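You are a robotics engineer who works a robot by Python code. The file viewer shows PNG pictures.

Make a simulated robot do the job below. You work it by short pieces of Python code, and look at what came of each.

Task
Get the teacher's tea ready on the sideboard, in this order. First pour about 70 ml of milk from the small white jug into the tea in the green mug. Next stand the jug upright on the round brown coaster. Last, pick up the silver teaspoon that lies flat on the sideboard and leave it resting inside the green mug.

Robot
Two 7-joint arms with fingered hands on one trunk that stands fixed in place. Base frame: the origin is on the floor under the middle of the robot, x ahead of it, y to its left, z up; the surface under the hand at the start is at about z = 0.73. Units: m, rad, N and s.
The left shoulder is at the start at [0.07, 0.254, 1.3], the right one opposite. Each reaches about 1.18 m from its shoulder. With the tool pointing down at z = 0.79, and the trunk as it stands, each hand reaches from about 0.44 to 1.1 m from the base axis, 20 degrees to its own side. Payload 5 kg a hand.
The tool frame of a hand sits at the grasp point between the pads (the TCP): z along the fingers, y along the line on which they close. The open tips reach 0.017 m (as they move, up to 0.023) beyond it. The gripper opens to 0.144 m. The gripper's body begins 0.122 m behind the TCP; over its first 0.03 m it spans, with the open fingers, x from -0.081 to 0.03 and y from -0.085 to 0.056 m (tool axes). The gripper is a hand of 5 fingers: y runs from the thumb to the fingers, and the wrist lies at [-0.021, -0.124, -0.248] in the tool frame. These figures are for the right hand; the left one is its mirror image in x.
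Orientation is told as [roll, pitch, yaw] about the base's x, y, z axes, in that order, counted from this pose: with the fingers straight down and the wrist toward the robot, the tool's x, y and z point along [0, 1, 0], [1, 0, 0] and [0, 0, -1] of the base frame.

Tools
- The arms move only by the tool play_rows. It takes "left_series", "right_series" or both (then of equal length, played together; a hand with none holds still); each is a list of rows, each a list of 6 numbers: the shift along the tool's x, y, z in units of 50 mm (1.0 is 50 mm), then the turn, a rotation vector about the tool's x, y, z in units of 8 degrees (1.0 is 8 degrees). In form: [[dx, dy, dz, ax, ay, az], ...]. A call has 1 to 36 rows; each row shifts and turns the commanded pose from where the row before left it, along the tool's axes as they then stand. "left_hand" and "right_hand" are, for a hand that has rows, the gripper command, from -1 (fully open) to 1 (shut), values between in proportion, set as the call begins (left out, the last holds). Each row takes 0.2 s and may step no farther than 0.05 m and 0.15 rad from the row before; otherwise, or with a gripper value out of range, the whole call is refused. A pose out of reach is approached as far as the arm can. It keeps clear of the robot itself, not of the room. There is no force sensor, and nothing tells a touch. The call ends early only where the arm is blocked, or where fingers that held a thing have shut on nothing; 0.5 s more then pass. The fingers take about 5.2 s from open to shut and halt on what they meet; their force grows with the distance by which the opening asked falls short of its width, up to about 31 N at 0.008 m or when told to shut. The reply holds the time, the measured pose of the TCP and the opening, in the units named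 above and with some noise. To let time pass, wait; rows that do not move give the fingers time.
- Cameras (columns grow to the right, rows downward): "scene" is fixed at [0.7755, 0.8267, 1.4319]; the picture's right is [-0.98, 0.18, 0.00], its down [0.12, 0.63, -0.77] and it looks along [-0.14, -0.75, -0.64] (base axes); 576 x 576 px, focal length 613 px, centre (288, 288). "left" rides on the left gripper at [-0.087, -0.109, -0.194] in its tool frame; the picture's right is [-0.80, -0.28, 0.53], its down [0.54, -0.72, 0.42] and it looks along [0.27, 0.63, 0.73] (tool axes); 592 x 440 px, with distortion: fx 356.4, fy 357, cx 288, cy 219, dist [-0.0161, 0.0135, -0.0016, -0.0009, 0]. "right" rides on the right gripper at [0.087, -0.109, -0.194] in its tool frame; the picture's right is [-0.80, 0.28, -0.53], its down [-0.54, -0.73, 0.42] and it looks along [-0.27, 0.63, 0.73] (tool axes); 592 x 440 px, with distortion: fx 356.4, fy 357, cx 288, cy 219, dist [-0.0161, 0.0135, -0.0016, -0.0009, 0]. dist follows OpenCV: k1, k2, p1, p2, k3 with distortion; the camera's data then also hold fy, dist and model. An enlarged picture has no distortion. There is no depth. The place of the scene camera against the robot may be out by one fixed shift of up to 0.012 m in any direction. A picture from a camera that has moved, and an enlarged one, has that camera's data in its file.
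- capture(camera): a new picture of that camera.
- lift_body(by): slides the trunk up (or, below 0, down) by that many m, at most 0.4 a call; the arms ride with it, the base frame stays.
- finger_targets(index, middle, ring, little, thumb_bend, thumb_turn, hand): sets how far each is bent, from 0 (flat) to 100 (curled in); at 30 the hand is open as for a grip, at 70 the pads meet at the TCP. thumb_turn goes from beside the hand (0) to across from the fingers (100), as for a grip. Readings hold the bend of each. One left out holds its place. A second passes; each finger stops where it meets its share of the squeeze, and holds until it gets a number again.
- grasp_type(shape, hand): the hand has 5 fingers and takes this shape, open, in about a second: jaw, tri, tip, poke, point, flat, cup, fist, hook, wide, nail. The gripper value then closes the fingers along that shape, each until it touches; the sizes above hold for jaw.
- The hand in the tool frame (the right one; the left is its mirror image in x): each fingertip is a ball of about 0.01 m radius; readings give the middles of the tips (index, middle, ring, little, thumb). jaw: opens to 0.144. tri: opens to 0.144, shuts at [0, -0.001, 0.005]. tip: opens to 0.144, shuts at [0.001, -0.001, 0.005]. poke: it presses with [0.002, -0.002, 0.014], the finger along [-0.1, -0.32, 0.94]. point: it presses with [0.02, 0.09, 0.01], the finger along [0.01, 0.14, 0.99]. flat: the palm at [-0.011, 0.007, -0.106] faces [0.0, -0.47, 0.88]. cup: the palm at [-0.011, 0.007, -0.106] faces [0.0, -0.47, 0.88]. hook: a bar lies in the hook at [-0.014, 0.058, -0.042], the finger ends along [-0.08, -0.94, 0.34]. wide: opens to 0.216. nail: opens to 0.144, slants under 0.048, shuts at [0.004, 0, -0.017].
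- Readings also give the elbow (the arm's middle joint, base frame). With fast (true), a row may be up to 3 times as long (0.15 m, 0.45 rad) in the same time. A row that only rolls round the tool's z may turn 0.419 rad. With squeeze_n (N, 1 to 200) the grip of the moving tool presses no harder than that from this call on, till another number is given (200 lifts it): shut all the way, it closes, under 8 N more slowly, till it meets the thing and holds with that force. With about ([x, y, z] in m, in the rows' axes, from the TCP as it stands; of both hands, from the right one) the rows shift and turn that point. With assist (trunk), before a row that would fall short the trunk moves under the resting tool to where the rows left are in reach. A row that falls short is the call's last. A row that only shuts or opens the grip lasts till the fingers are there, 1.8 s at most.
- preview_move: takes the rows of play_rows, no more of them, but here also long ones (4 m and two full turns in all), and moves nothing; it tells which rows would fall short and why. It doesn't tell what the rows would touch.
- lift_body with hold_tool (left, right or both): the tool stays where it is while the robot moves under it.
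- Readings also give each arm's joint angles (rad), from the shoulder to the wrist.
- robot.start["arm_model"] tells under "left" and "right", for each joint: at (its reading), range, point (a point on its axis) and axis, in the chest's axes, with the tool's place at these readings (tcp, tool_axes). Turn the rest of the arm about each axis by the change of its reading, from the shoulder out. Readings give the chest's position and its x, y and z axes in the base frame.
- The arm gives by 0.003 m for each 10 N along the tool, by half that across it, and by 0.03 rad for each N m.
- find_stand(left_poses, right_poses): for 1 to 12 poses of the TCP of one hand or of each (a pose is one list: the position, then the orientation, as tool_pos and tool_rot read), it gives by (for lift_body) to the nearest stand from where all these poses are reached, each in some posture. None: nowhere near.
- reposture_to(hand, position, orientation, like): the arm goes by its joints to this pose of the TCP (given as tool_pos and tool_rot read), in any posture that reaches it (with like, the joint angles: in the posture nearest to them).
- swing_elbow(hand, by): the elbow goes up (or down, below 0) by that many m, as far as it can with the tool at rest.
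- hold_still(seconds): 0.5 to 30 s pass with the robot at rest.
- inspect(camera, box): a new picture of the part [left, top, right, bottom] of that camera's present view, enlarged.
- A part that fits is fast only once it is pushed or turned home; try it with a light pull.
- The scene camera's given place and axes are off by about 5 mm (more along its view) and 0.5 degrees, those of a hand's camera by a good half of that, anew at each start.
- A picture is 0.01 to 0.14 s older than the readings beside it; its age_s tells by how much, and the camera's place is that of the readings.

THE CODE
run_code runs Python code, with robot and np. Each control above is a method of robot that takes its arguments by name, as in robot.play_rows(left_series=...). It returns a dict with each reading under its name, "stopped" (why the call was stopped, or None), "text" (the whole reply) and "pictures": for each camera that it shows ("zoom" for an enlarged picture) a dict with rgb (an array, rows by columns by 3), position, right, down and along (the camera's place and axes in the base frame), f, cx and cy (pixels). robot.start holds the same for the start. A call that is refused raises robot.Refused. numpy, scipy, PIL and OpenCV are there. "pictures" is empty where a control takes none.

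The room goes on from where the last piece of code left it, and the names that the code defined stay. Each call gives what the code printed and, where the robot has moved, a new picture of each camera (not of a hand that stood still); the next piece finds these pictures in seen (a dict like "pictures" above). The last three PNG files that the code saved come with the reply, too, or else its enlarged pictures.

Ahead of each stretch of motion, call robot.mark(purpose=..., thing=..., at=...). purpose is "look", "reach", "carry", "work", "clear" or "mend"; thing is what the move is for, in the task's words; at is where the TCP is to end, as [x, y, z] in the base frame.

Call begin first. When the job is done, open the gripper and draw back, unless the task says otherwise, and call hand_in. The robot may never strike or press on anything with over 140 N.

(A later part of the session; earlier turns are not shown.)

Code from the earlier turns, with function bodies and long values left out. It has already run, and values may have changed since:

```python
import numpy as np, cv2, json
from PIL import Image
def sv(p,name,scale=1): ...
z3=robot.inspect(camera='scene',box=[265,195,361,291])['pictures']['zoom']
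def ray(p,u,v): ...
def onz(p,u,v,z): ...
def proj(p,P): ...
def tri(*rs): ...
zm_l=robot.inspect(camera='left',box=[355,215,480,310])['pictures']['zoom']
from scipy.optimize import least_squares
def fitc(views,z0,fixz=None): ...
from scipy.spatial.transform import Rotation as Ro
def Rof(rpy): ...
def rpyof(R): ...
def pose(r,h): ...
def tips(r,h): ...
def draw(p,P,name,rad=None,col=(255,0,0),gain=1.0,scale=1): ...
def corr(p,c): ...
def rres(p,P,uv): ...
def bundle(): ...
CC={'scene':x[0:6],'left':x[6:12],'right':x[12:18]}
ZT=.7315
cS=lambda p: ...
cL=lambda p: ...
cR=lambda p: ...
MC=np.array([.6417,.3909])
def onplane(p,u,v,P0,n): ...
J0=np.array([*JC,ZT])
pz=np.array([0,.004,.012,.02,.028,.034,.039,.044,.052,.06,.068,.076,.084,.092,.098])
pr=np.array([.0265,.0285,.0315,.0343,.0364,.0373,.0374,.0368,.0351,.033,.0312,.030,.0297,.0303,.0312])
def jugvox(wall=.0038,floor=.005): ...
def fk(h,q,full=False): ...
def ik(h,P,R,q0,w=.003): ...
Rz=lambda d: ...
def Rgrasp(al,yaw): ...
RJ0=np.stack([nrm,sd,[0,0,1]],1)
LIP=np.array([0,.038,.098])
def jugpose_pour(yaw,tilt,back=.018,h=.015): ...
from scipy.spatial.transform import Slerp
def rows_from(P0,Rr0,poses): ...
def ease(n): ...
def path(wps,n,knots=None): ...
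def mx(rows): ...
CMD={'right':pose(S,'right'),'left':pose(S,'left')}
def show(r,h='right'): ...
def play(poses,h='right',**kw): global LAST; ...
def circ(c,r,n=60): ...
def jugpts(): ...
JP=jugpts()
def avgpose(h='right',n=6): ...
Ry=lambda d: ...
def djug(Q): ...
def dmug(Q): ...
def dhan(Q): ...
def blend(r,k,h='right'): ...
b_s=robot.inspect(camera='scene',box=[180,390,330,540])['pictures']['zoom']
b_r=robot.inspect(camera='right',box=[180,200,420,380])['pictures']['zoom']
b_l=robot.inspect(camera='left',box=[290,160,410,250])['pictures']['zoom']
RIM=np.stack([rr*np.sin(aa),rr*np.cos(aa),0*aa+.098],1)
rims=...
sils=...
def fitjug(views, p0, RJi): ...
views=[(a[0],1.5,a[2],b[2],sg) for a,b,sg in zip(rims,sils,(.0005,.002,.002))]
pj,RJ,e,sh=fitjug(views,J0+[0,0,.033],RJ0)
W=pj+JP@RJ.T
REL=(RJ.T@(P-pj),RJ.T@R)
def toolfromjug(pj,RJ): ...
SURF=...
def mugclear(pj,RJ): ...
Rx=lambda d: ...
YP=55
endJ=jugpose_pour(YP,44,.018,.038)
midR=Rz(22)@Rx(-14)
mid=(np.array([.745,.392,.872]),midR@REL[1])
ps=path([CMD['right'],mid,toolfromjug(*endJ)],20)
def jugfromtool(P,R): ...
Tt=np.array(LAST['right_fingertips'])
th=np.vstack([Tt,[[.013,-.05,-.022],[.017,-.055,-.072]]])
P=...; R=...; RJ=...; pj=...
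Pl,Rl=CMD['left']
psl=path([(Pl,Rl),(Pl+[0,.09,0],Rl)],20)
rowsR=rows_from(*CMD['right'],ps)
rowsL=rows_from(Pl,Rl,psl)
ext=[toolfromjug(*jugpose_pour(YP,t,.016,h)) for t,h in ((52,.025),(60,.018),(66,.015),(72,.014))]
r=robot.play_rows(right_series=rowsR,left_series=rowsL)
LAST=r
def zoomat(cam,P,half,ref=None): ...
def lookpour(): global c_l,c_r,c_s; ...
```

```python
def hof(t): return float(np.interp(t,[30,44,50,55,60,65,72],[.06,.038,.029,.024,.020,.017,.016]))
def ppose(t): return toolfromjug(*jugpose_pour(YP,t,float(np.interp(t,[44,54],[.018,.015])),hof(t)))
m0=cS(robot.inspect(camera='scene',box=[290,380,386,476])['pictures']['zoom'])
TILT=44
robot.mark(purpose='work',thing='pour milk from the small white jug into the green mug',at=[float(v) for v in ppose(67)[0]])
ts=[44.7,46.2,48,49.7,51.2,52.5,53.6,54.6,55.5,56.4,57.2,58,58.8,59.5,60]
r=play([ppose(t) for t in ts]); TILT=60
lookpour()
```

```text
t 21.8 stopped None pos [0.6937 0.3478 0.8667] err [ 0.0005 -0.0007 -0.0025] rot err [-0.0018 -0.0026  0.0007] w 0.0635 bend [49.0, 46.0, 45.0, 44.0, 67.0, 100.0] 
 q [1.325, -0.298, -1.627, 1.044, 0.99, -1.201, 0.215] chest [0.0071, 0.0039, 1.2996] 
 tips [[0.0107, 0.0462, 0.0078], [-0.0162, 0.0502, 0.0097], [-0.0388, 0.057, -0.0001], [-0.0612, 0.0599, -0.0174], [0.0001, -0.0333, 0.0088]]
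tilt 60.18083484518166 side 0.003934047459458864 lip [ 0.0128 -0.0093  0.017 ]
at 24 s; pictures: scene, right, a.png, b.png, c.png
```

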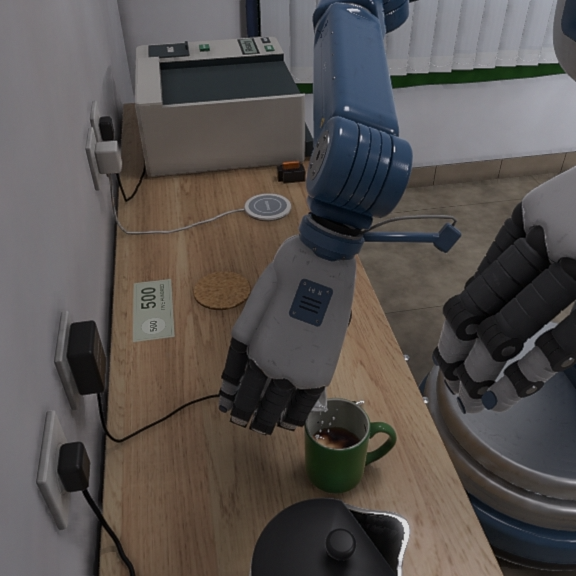

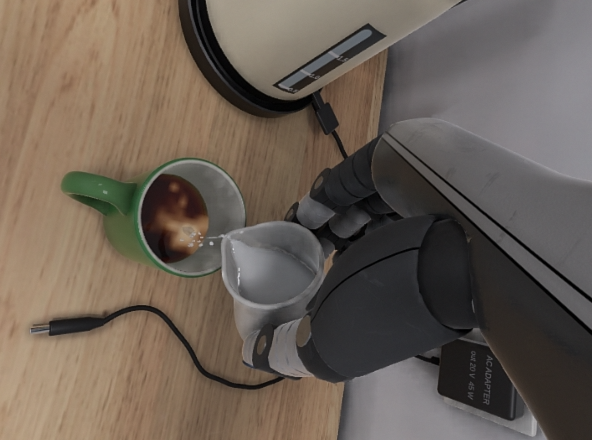

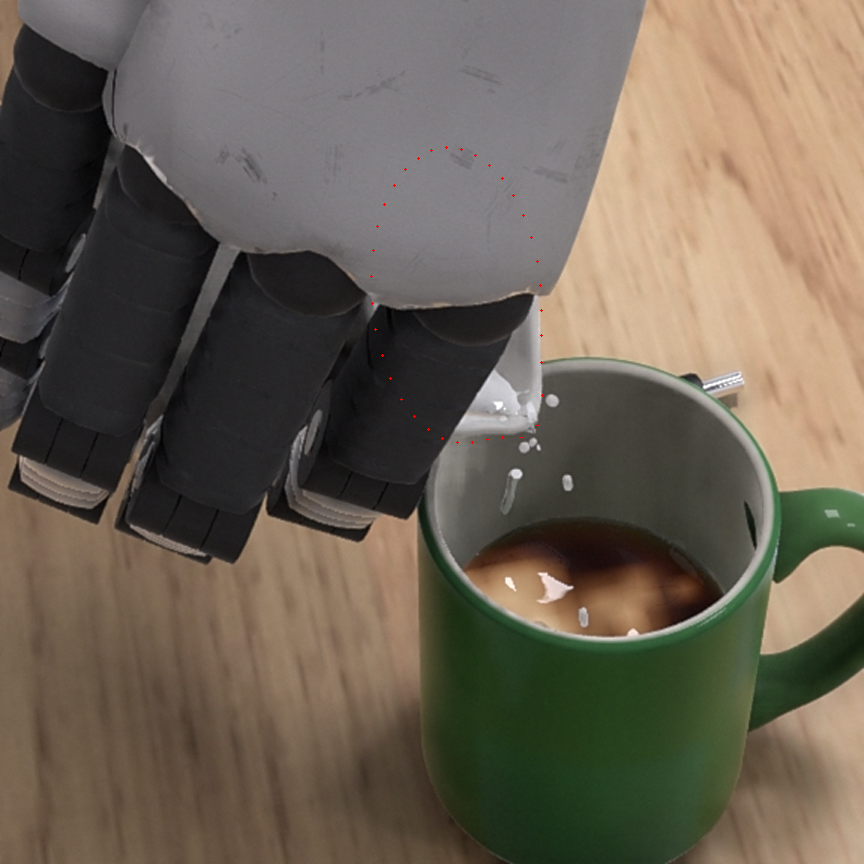

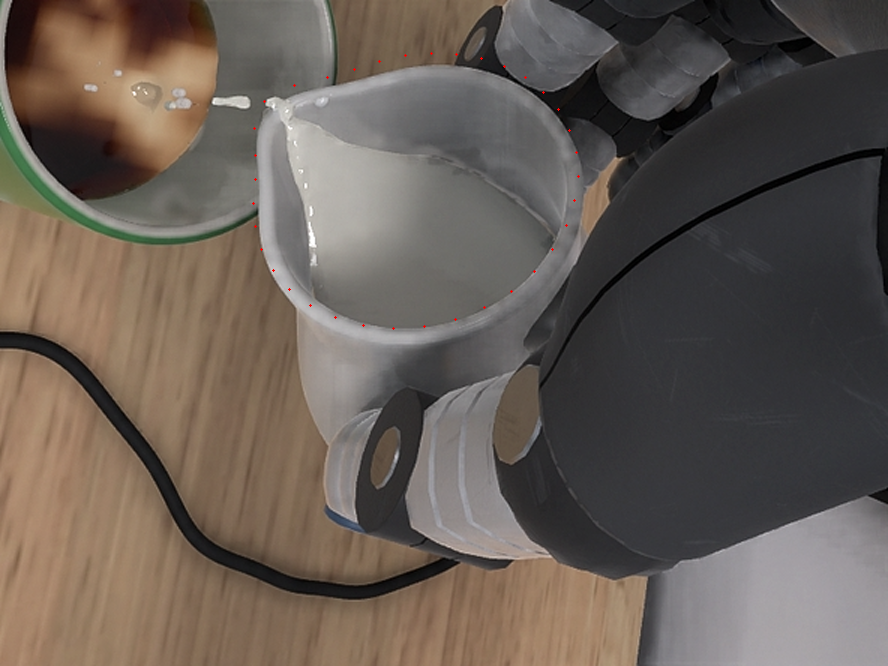

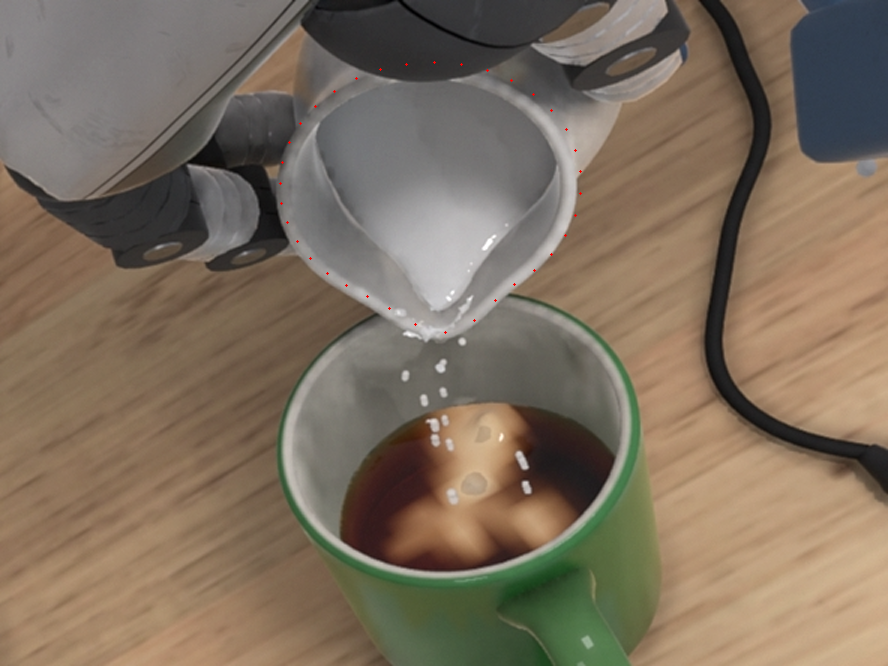

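```python
def unwrap(p,az0,az1,gain=1.6):
    zs=np.linspace(.83,.76,561); az=np.radians(np.linspace(az0,az1,300))
    Z,A_=np.meshgrid(zs,az,indexing='ij'); rr=np.interp(Z,[.7736,.825],[.0348,.0357])
    Q=np.stack([MC[0]+rr*np.cos(A_),MC[1]+rr*np.sin(A_),Z],-1).reshape(-1,3)
    uv=(proj(p,Q)-.5).reshape(561,300,2).astype(np.float32)
    im=cv2.remap(p['rgb'],uv[...,0],uv[...,1],cv2.INTER_LINEAR); im=np.clip(im*gain,0,255).astype(np.uint8)
    for z in np.arange(.765,.83,.005):
        v=int(round((.83-z)*8000)); 
        for u in range(0,300,50): cv2.line(im,(u,v),(u+8,v),(0,255,255),1)
        cv2.putText(im,'%d'%round(z*1000),(10,v+4),0,.4,(0,255,255))
    return im
m0l=cL(zm_l)
def level():
    global m_s,m_l,m_r
    m_s=cS(robot.inspect(camera='scene',box=[290,380,386,476])['pictures']['zoom'])
    m_l=cL(robot.inspect(camera='left',box=[400,150,540,255])['pictures']['zoom'])
    Image.fromarray(np.hstack([unwrap(m0,-70,-150),unwrap(m_s,-70,-150),unwrap(m0l,40,-50,1.3),unwrap(m_l,40,-50,1.3)])).save('a.png')
    sv(m_s,'b.png'); sv(m_l,'c.png')
ts=[60.8,61.8,62.8,63.8,64.7,65.5,66]
r=play([ppose(t) for t in ts]); TILT=66
level()
```

```text
t 29.4 stopped None pos [0.6919 0.3506 0.8688] err [ 0.0009  0.0006 -0.0025] rot err [0.0032 0.0015 0.0002] w 0.0635 bend [49.0, 47.0, 45.0, 44.0, 67.0, 100.0] 
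 q [1.302, -0.326, -1.621, 1.056, 0.867, -1.269, 0.243] chest [0.0071, 0.004, 1.2991] 
 tips [[0.0107, 0.0462, 0.0078], [-0.0162, 0.0502, 0.0097], [-0.0388, 0.057, -0.0001], [-0.0612, 0.0599, -0.0174], [0.0001, -0.0333, 0.0088]]
at 31 s; pictures: scene, right, a.png, b.png, c.png
```

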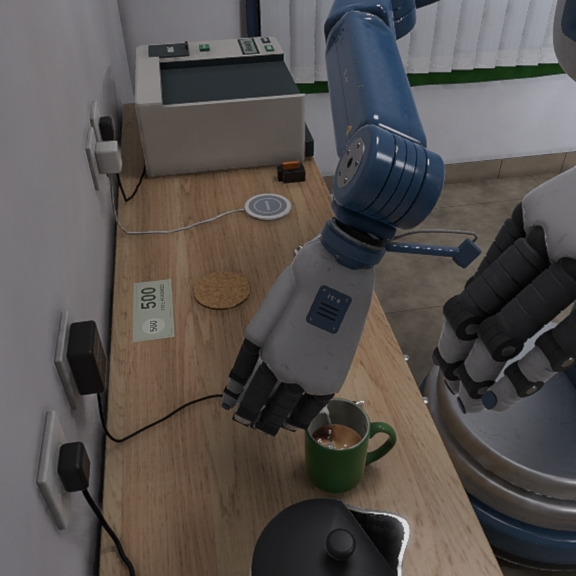

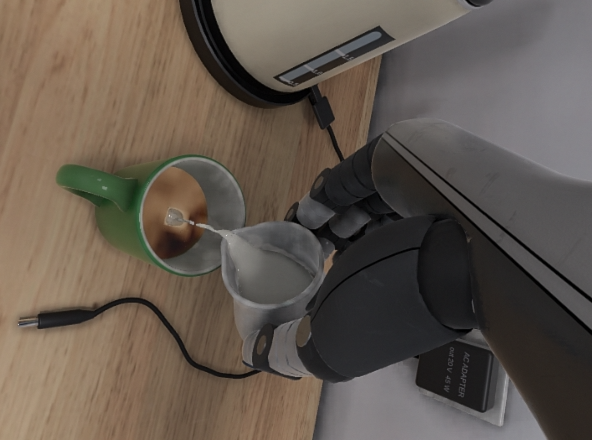

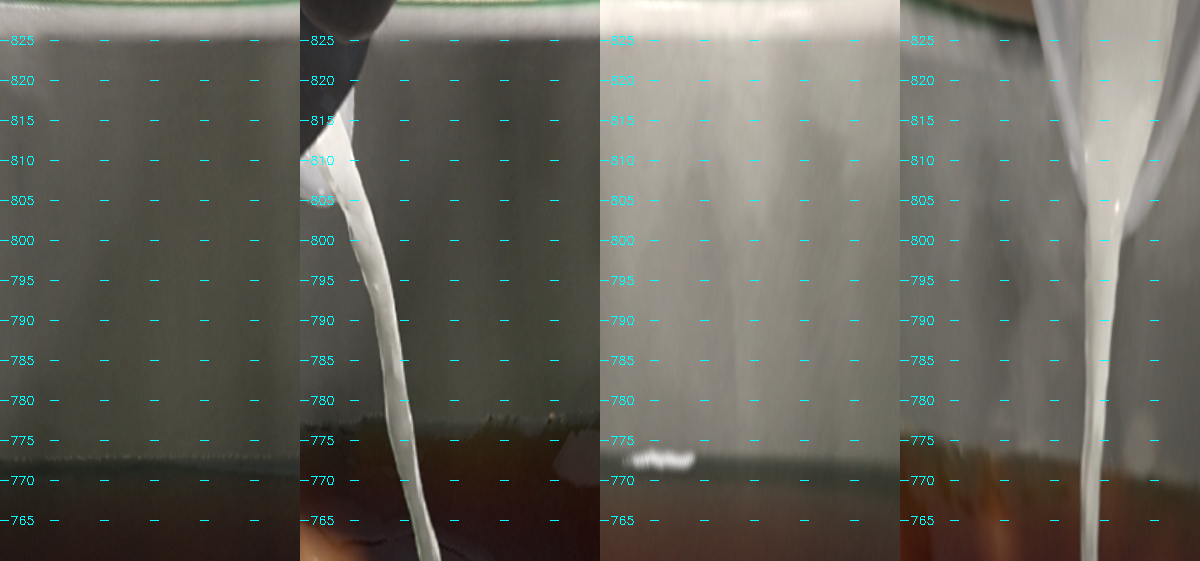

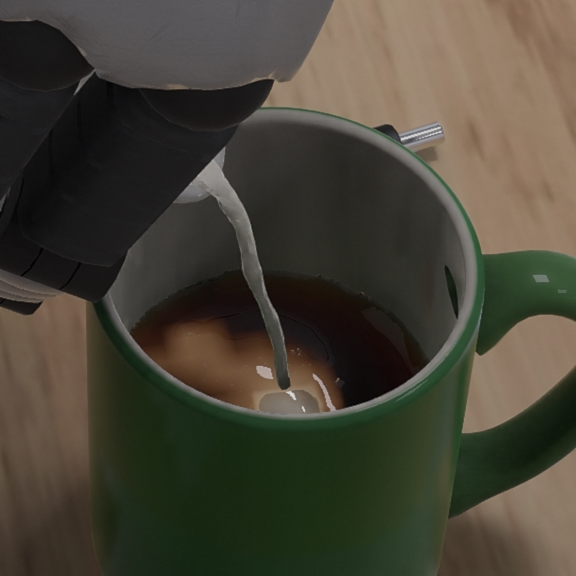

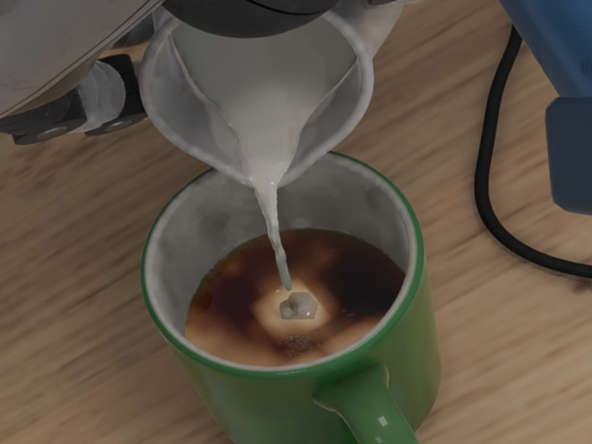

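```python
LV=[]
def level(n=1):
    global m_s
    ims=[unwrap(m0,-70,-150)]
    for i in range(n):
        rr_=robot.inspect(camera='scene',box=[290,380,386,476]); m_s=cS(rr_['pictures']['zoom']); print(rr_.get('taken'))
        LV.append((rr_.get('taken'),m_s)); ims.append(unwrap(m_s,-70,-150))
    Image.fromarray(np.hstack(ims)).save('a.png'); sv(m_s,'b.png')
level(1)
```

```text
None
at 34 s; pictures: a.png, b.png
```

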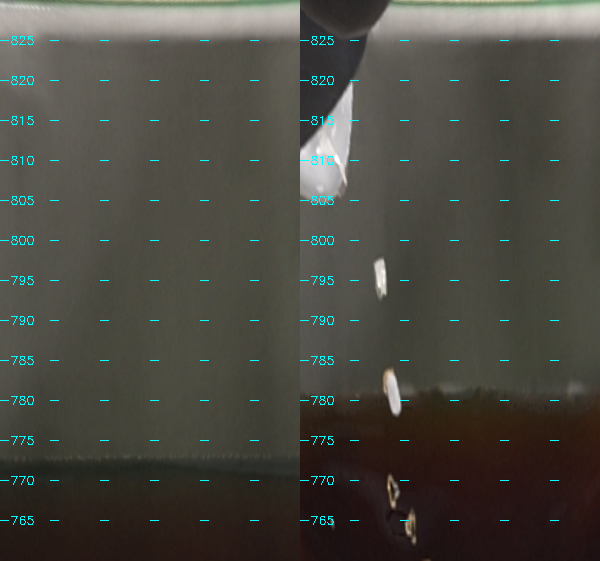

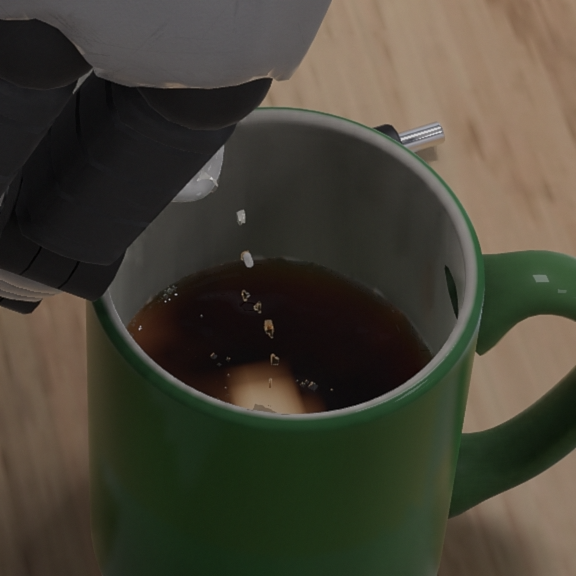

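```python
ts=[66.8,67.8,68.8,69.8,70.6,71.2,71.5]
r=play([ppose(t) for t in ts]); TILT=71.5
level(3)
print(robot.preview_move(right_series=rows_from(*CMD['right'],[ppose(t) for t in (73,75,77)]))['text'])
```

```text
t 39.0 stopped None pos [0.6882 0.3526 0.8729] err [-0.0003  0.0008 -0.0022] rot err [-0.0013 -0.0027  0.0018] w 0.0635 bend [49.0, 47.0, 45.0, 44.0, 67.0, 100.0] 
 q [1.281, -0.356, -1.618, 1.063, 0.754, -1.335, 0.255] chest [0.0071, 0.0067, 1.2986] 
 tips [[0.0107, 0.0462, 0.0078], [-0.0162, 0.0502, 0.0097], [-0.0388, 0.057, -0.0001], [-0.0612, 0.0599, -0.0174], [0.0013, -0.0328, 0.0079]]
None
None
None
every row is in reach
right fingertips at the last pose, as now bent (base frame): [[0.705, 0.388, 0.851], [0.728, 0.384, 0.862], [0.747, 0.388, 0.881], [0.759, 0.393, 0.905], [0.671, 0.324, 0.881]]
at 42 s; pictures: scene, right, a.png, b.png
```

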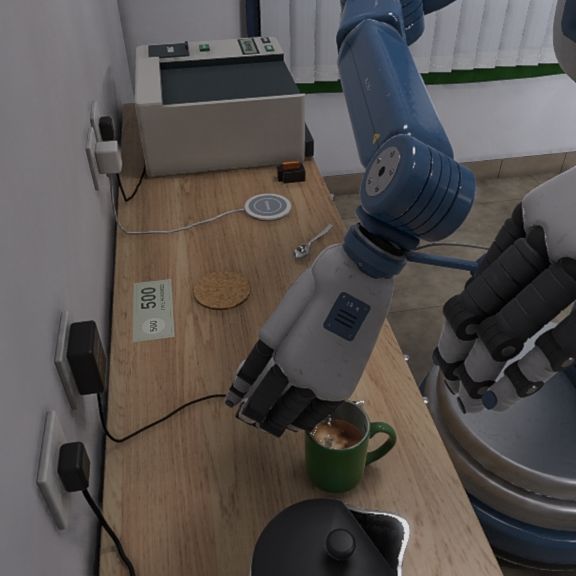

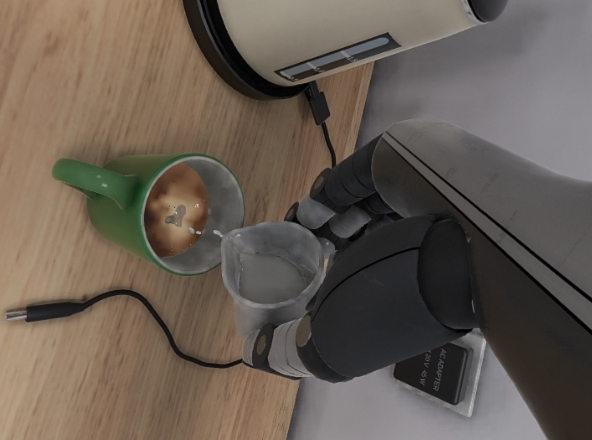

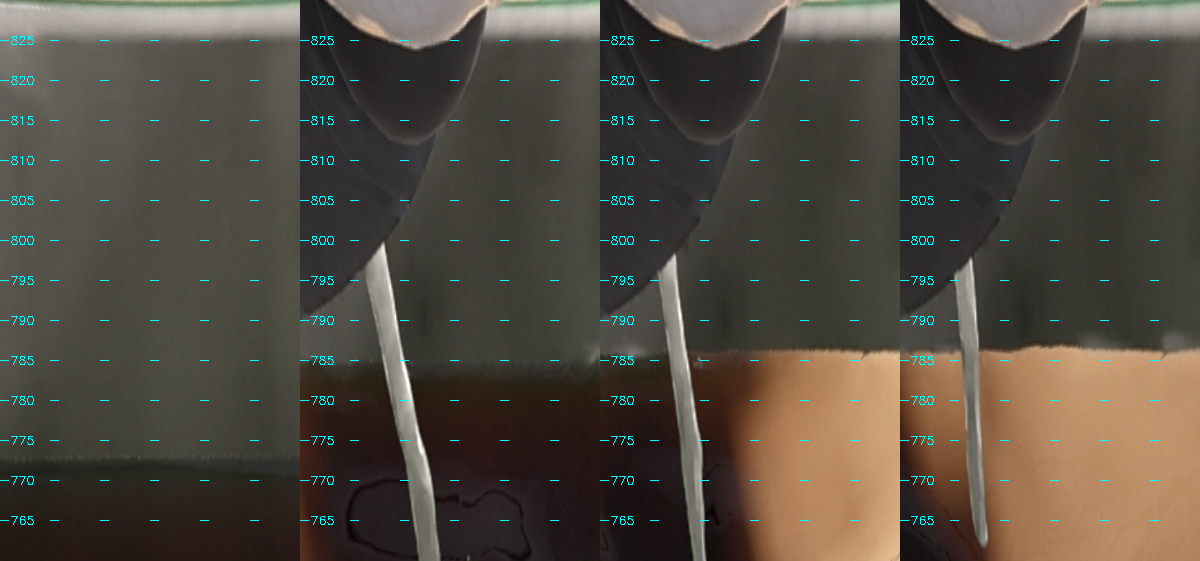

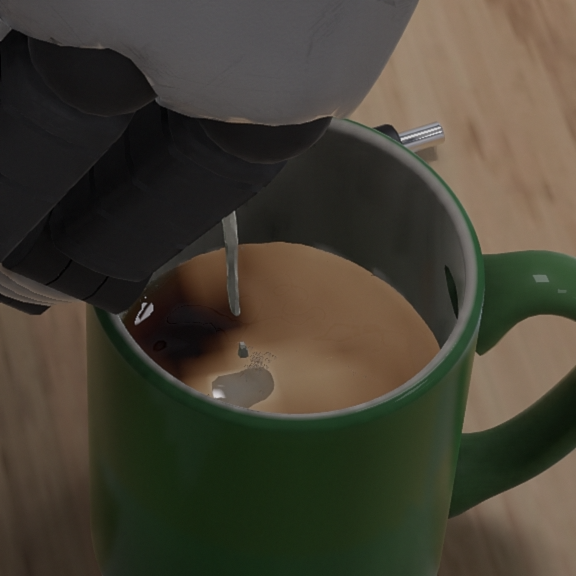

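```python
level(2)
```

```text
None
None
at 46 s; pictures: a.png, b.png
```

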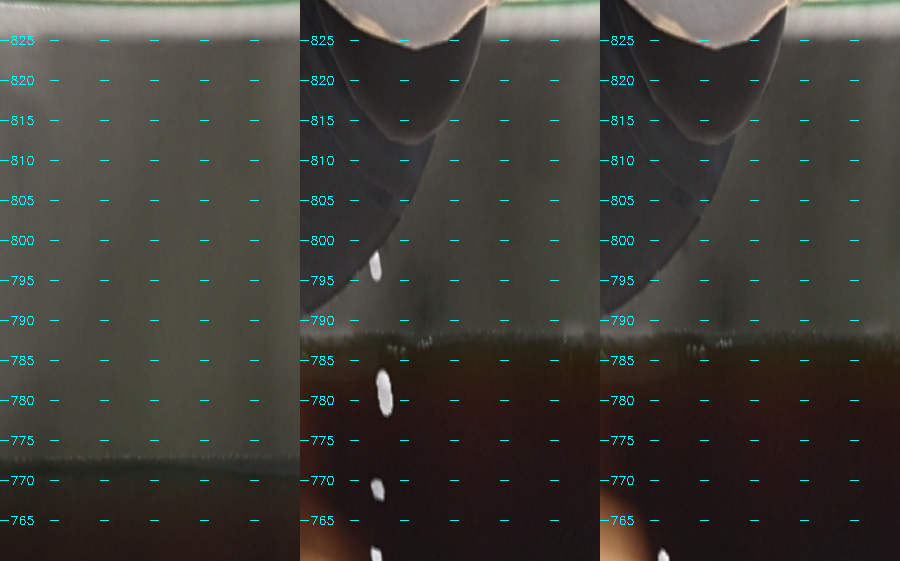

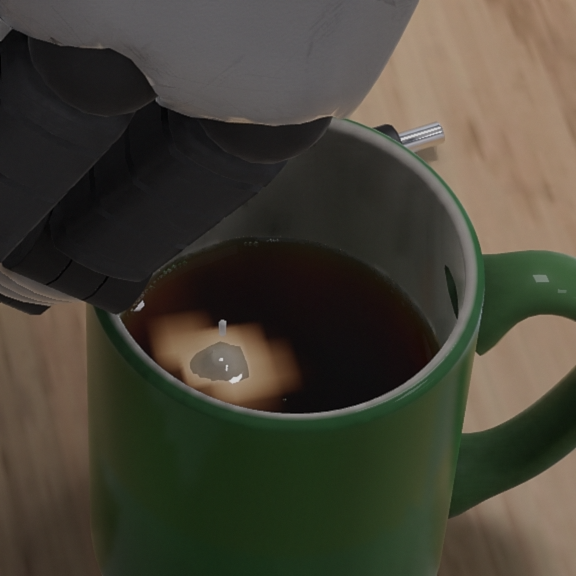

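```python
r=play([ppose(t) for t in (72.3,73.3,74)]); TILT=74
robot.hold_still(seconds=2.5)
level(2)
```

```text
t 49.5 stopped None pos [0.6888 0.3527 0.8756] err [ 0.0015  0.0001 -0.0014] rot err [-0.0051 -0.0037 -0.0005] w 0.0635 bend [49.0, 47.0, 45.0, 44.0, 67.0, 100.0] 
 q [1.288, -0.37, -1.641, 1.065, 0.726, -1.356, 0.272] chest [0.007, 0.0067, 1.2986] 
 tips [[0.0107, 0.0462, 0.0078], [-0.0162, 0.0502, 0.0097], [-0.0388, 0.057, -0.0001], [-0.0612, 0.0599, -0.0174], [0.0013, -0.0328, 0.0079]]
None
None
at 54 s; pictures: scene, a.png, b.png
```

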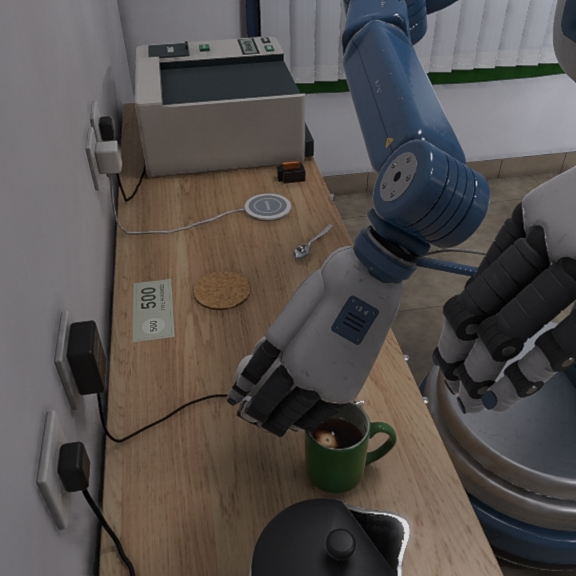

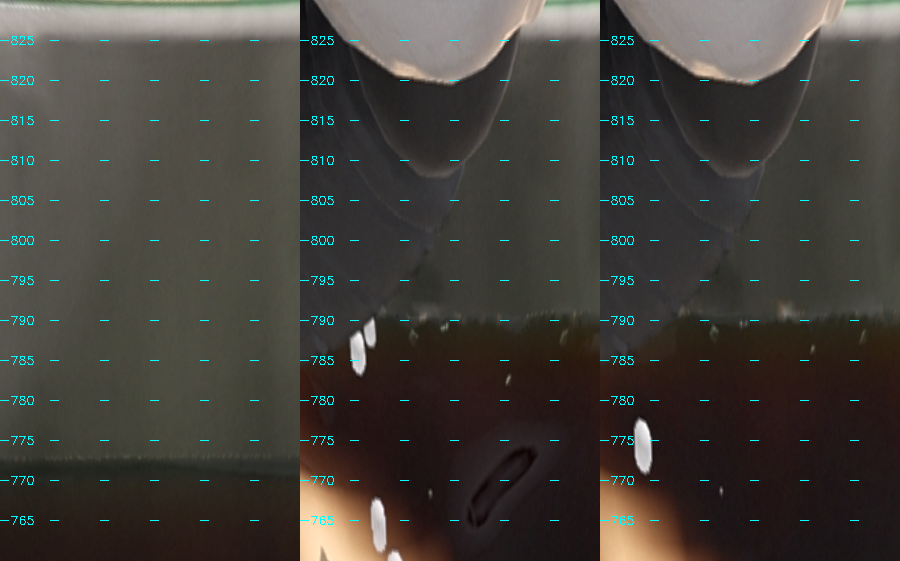

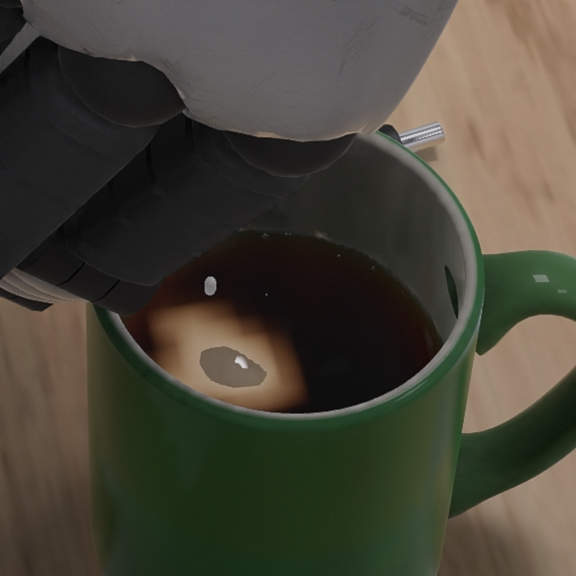

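```python
r=play([ppose(74-30*s) for s in ease(10)]); TILT=44
level(2)
m_l=cL(robot.inspect(camera='left',box=[400,160,540,265])['pictures']['zoom']); sv(m_l,'c.png',1.5)
m_r=cR(robot.inspect(camera='right',box=[100,165,270,293])['pictures']['zoom']); sv(m_r,'b.png',1.5)
```

```text
t 59.5 stopped None pos [0.7004 0.3439 0.87  ] err [ 0.001  -0.0002 -0.0021] rot err [ 0.0011 -0.0058 -0.0002] w 0.0635 bend [49.0, 47.0, 45.0, 44.0, 67.0, 100.0] 
 q [1.276, -0.241, -1.482, 0.967, 1.201, -1.143, 0.031] chest [0.0063, 0.0054, 1.2987] 
 tips [[0.0107, 0.0462, 0.0078], [-0.0162, 0.0502, 0.0097], [-0.0388, 0.057, -0.0001], [-0.0612, 0.0599, -0.0174], [0.0005, -0.0327, 0.0078]]
None
None
at 60 s; pictures: scene, right, a.png, c.png, b.png
```

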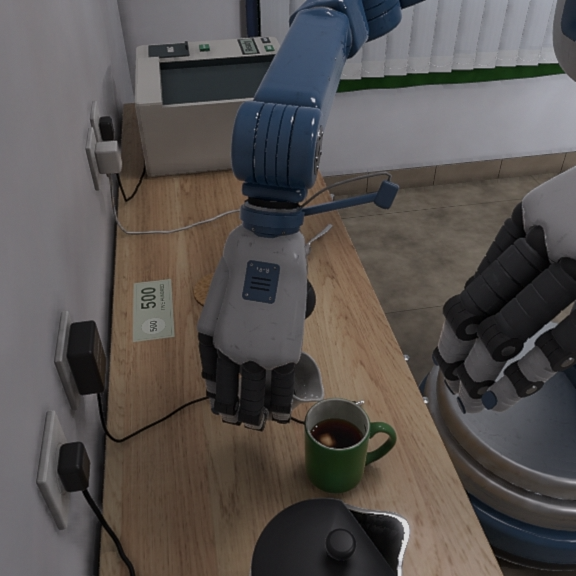

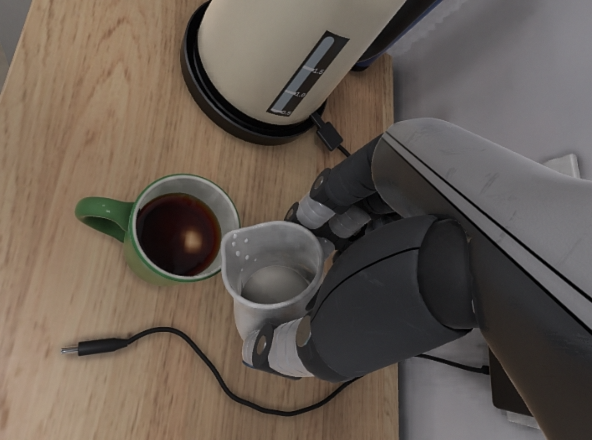

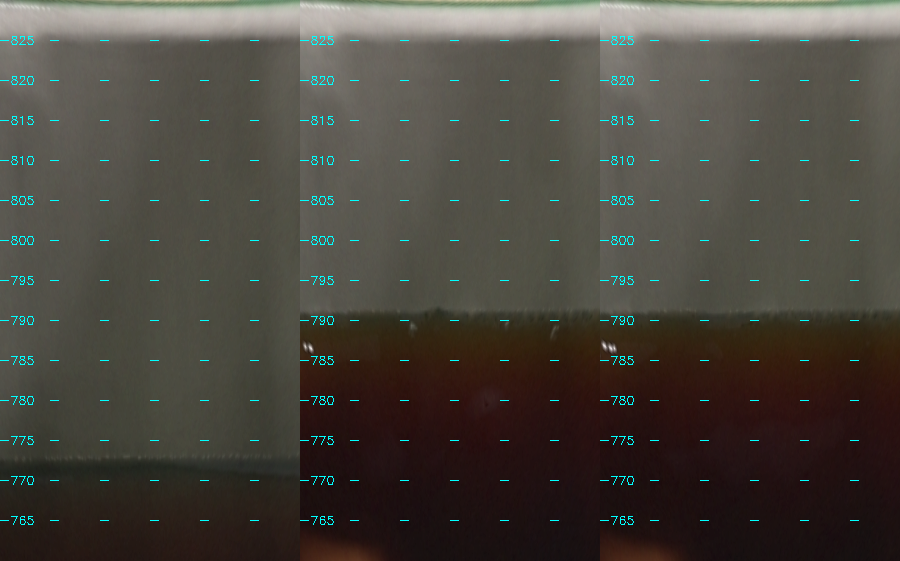

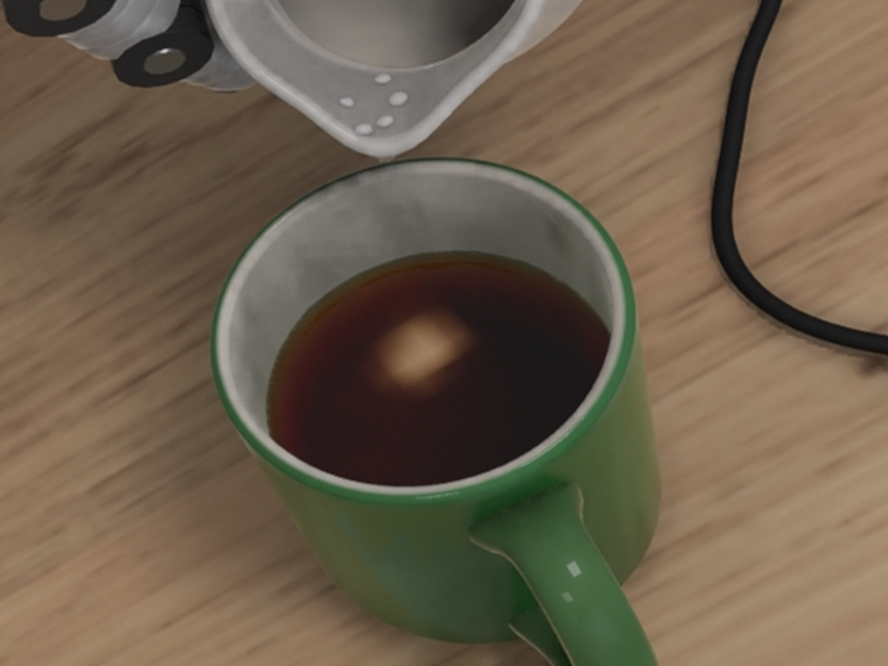

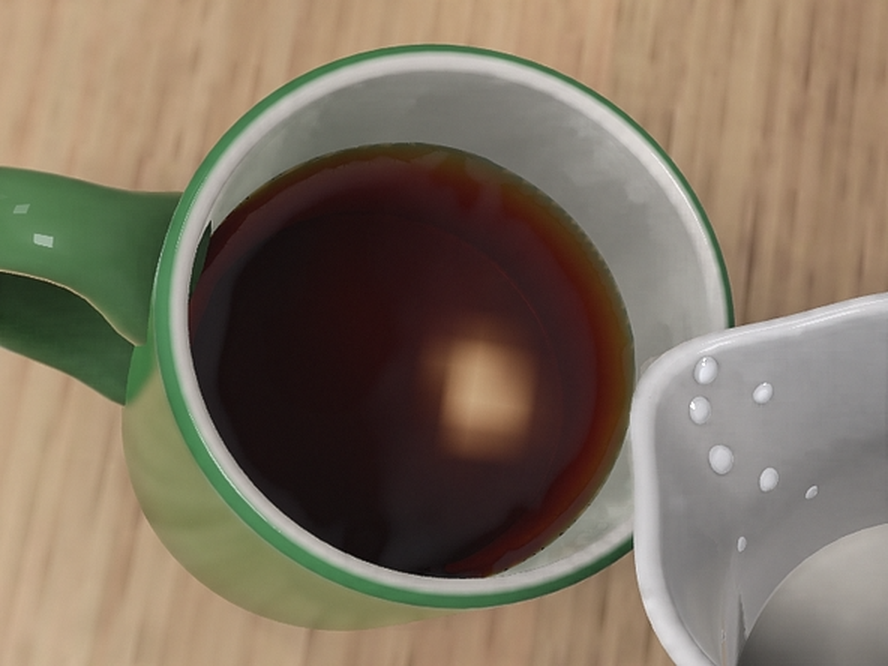

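```python
CO=np.array([.7463,.0076,.7375])
RJc=Rz(-12)
end=toolfromjug(CO+[0,0,.022],RJc)
Rm=Slerp([0,1],Ro.from_matrix([CMD['right'][1],end[1]]))
ps=path([CMD['right'],(np.array([.722,.27,.878]),Rm(.3).as_matrix()),(np.array([.742,.06,.85]),Rm(.92).as_matrix()),end],22)
print([round(mugclear(*jugfromtool(*p)),3) for p in ps[:8]])
rows=rows_from(*CMD['right'],ps); print(mx(rows)); pv=robot.preview_move(right_series=rows)['text']; print(pv)
assert 'every row' in pv and mx(rows)[1]<.15
robot.mark(purpose='carry',thing='small white jug onto the round brown coaster',at=[float(v) for v in toolfromjug(CO,RJc)[0]])
r=play(ps)
pj,RJ=jugfromtool(*pose(LAST,'right')); print(pj,Ro.from_matrix(RJ).as_rotvec(degrees=True))
d_s=zoomat('scene',CO+[0,0,.06],.095); d_r=cR(robot.inspect(camera='right',box=[160,200,440,410])['pictures']['zoom'])
W=np.vstack([pj+JP[::2]@RJ.T,circ(CO,.05,30)])
draw(d_s,W,'a.png',gain=1.5,scale=1.5); draw(d_r,W,'b.png',gain=1.2,scale=1.5)
```

```text
[np.float64(0.015), np.float64(0.019), np.float64(0.026), np.float64(0.035), np.float64(0.047), np.float64(0.059), np.float64(0.072), np.float64(0.086)]
(np.float64(0.02376821715111926), np.float64(0.09545339600728589))
every row is in reach
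right fingertips at the last pose, as now bent (base frame): [[0.785, 0.019, 0.822], [0.791, 0.001, 0.803], [0.8, -0.022, 0.795], [0.806, -0.049, 0.793], [0.708, 0.002, 0.819]]
t 64.9 stopped None pos [ 0.7419 -0.      0.823 ] err [ 0.0024 -0.0006 -0.0017] rot err [-0.004   0.0008  0.0051] w 0.0632 bend [49.0, 47.0, 45.0, 44.0, 67.0, 100.0] 
 q [0.813, 0.67, -1.176, 1.696, 0.913, -0.632, 1.105] chest [0.0054, 0.0027, 1.2993] 
 tips [[0.0107, 0.0462, 0.0078], [-0.0162, 0.0502, 0.0097], [-0.0388, 0.057, -0.0001], [-0.0612, 0.0599, -0.0174], [0.0005, -0.0327, 0.0078]]
[0.7486 0.0068 0.7578] [ -0.2338   0.0234 -11.7066]
at 65 s; pictures: scene, right, a.png, b.png
```

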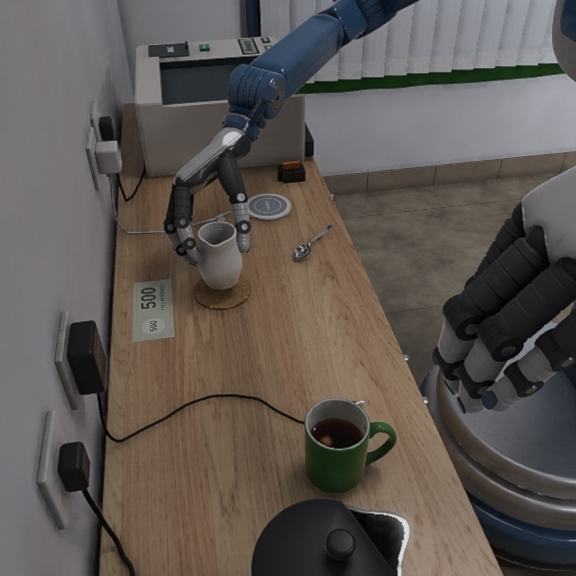

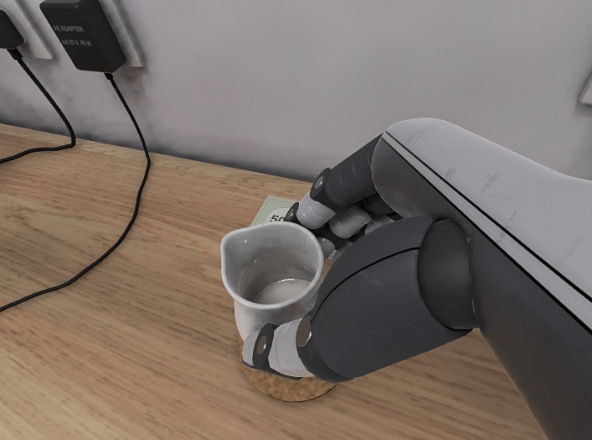

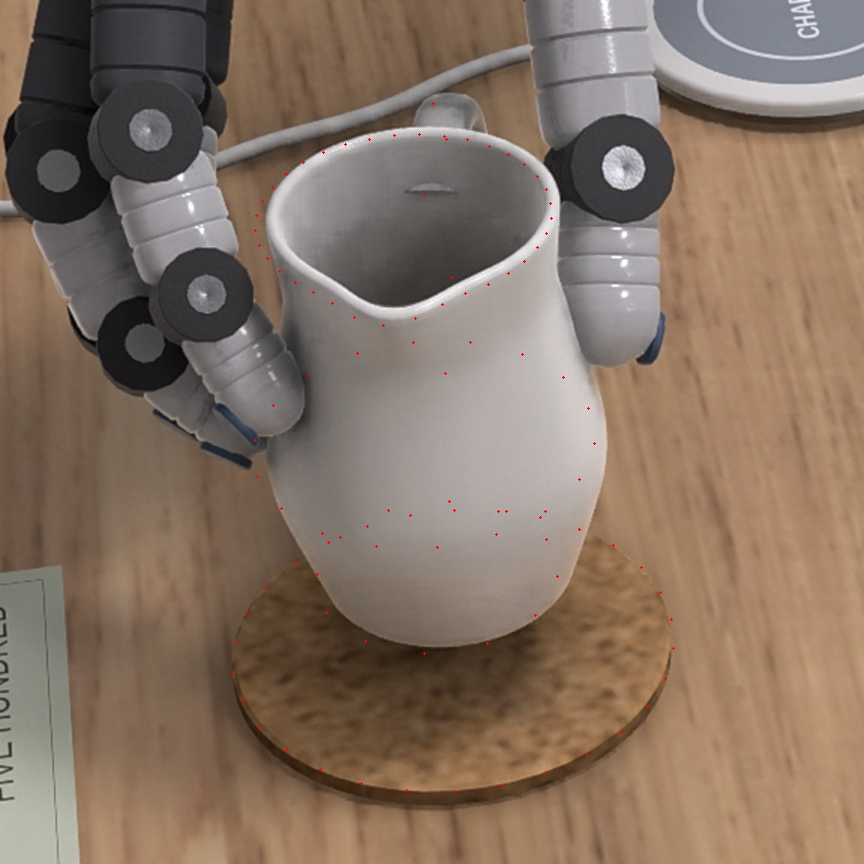

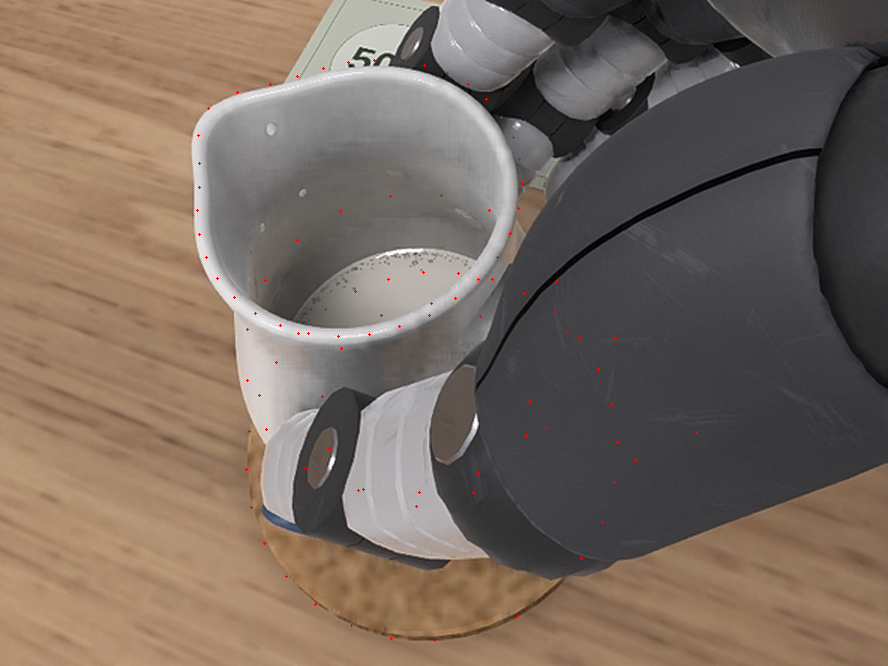

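```python
P,R=CMD['right']
r=play(path([(P,R),(P+[-.0005,0,-.0235],R)],7))
e_s=zoomat('scene',CO+[0,0,.06],.095); e_r=cR(robot.inspect(camera='right',box=[160,200,440,410])['pictures']['zoom'])
W=np.vstack([CO+JP[::2]@RJc.T,circ(CO,.05,30)])
draw(e_s,W,'a.png',gain=1.5,scale=1.5); draw(e_r,W,'b.png',gain=1.2,scale=1.5)
```

```text
t 66.4 stopped None pos [0.7411 0.0003 0.8036] err [ 0.0021 -0.0003  0.0024] rot err [-0.0008 -0.0008  0.006 ] w 0.0635 bend [49.0, 47.0, 45.0, 44.0, 67.0, 100.0] 
 q [0.792, 0.66, -1.182, 1.667, 0.904, -0.602, 1.087] chest [0.005, 0.0017, 1.3001] 
 tips [[0.0107, 0.0462, 0.0078], [-0.0162, 0.0502, 0.0097], [-0.0388, 0.057, -0.0001], [-0.0612, 0.0599, -0.0174], [0.0009, -0.0334, 0.0083]]
at 66 s; pictures: scene, right, a.png, b.png
```

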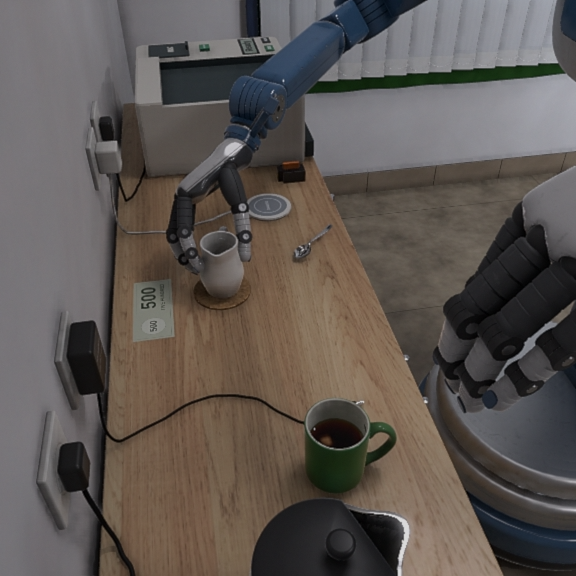

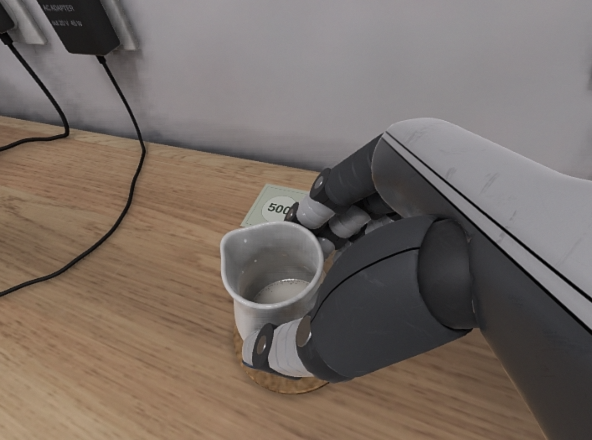

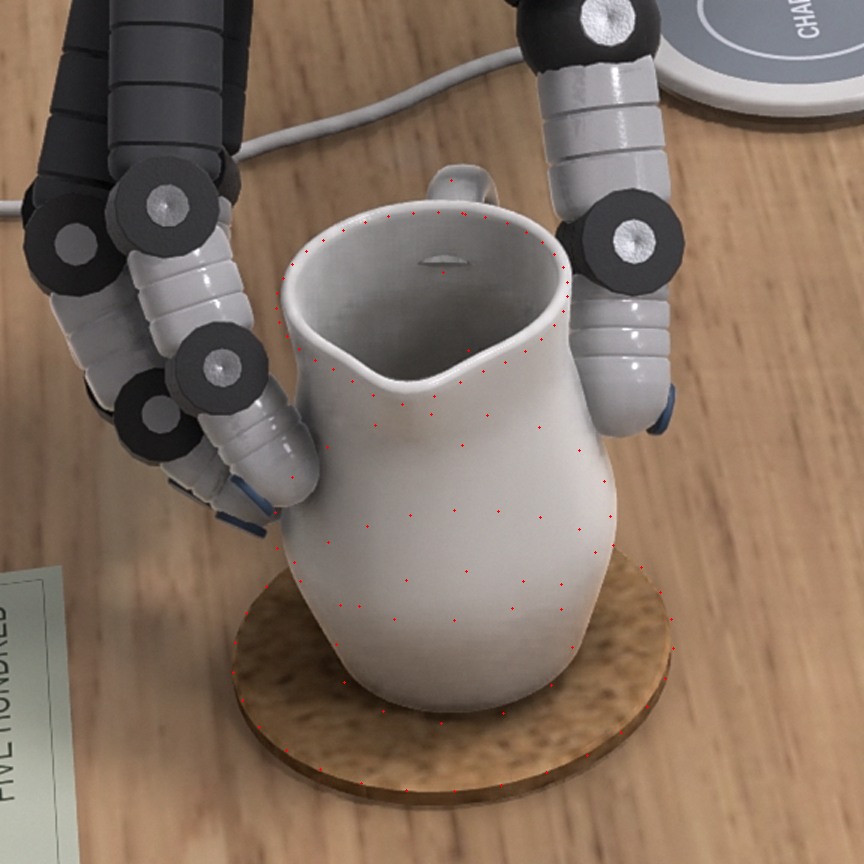

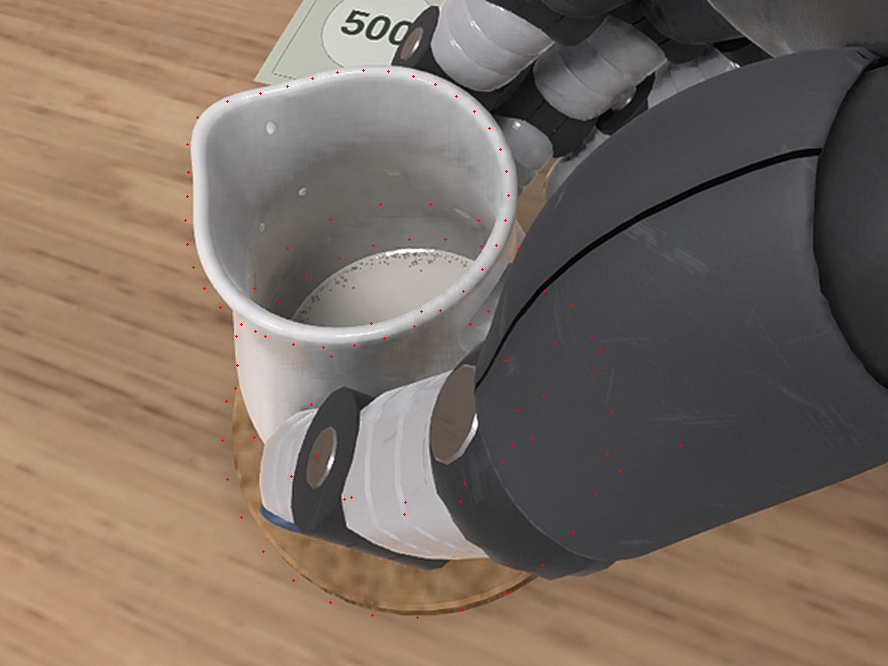

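```python
P,R=CMD['right']
robot.mark(purpose='clear',thing='small white jug',at=[float(v) for v in P-R[:,2]*.1+[0,0,.02]])
r=robot.finger_targets(index=40,middle=40,thumb_bend=42,hand='right'); LAST=r; show(r)
e_s=zoomat('scene',CO+[0,0,.06],.095); draw(e_s,W,'a.png',gain=1.5,scale=1.5)
sp0=cS(robot.inspect(camera='scene',box=[277,207,349,279])['pictures']['zoom']); 
Image.fromarray(np.clip(sp0['rgb']*1.4,0,255).astype(np.uint8)).resize((1152,1152),Image.LANCZOS).save('b.png')
for nm,uv in [('end',(399,180)),('neck',(265,290)),('tip',(178,372))]:
    print(nm,[onz(cS(z3),*uv,z) for z in (.733,.74)])
```

```text
t 67.6 stopped None pos [0.7403 0.0008 0.7996] err [ 0.0013  0.0002 -0.0016] rot err [-0.0052  0.0027  0.0042] w 0.1111 bend [40.0, 40.0, 45.0, 44.0, 42.0, 100.0] 
 q [0.789, 0.658, -1.182, 1.663, 0.904, -0.6, 1.087] chest [0.0054, 0.0018, 1.2999] 
 tips [[0.009, 0.0638, 0.0058], [-0.0153, 0.0645, 0.0058], [-0.0388, 0.057, -0.0001], [-0.0612, 0.0599, -0.0174], [-0.0069, -0.0613, 0.0042]]
end [array([ 0.5096, -0.1581,  0.733 ]), array([ 0.5124, -0.148 ,  0.74  ])]
neck [array([ 0.567 , -0.1048,  0.733 ]), array([ 0.5693, -0.0952,  0.74  ])]
tip [array([ 0.603, -0.067,  0.733]), array([ 0.6049, -0.0578,  0.74  ])]
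at 68 s; pictures: scene, right, a.png, b.png
```

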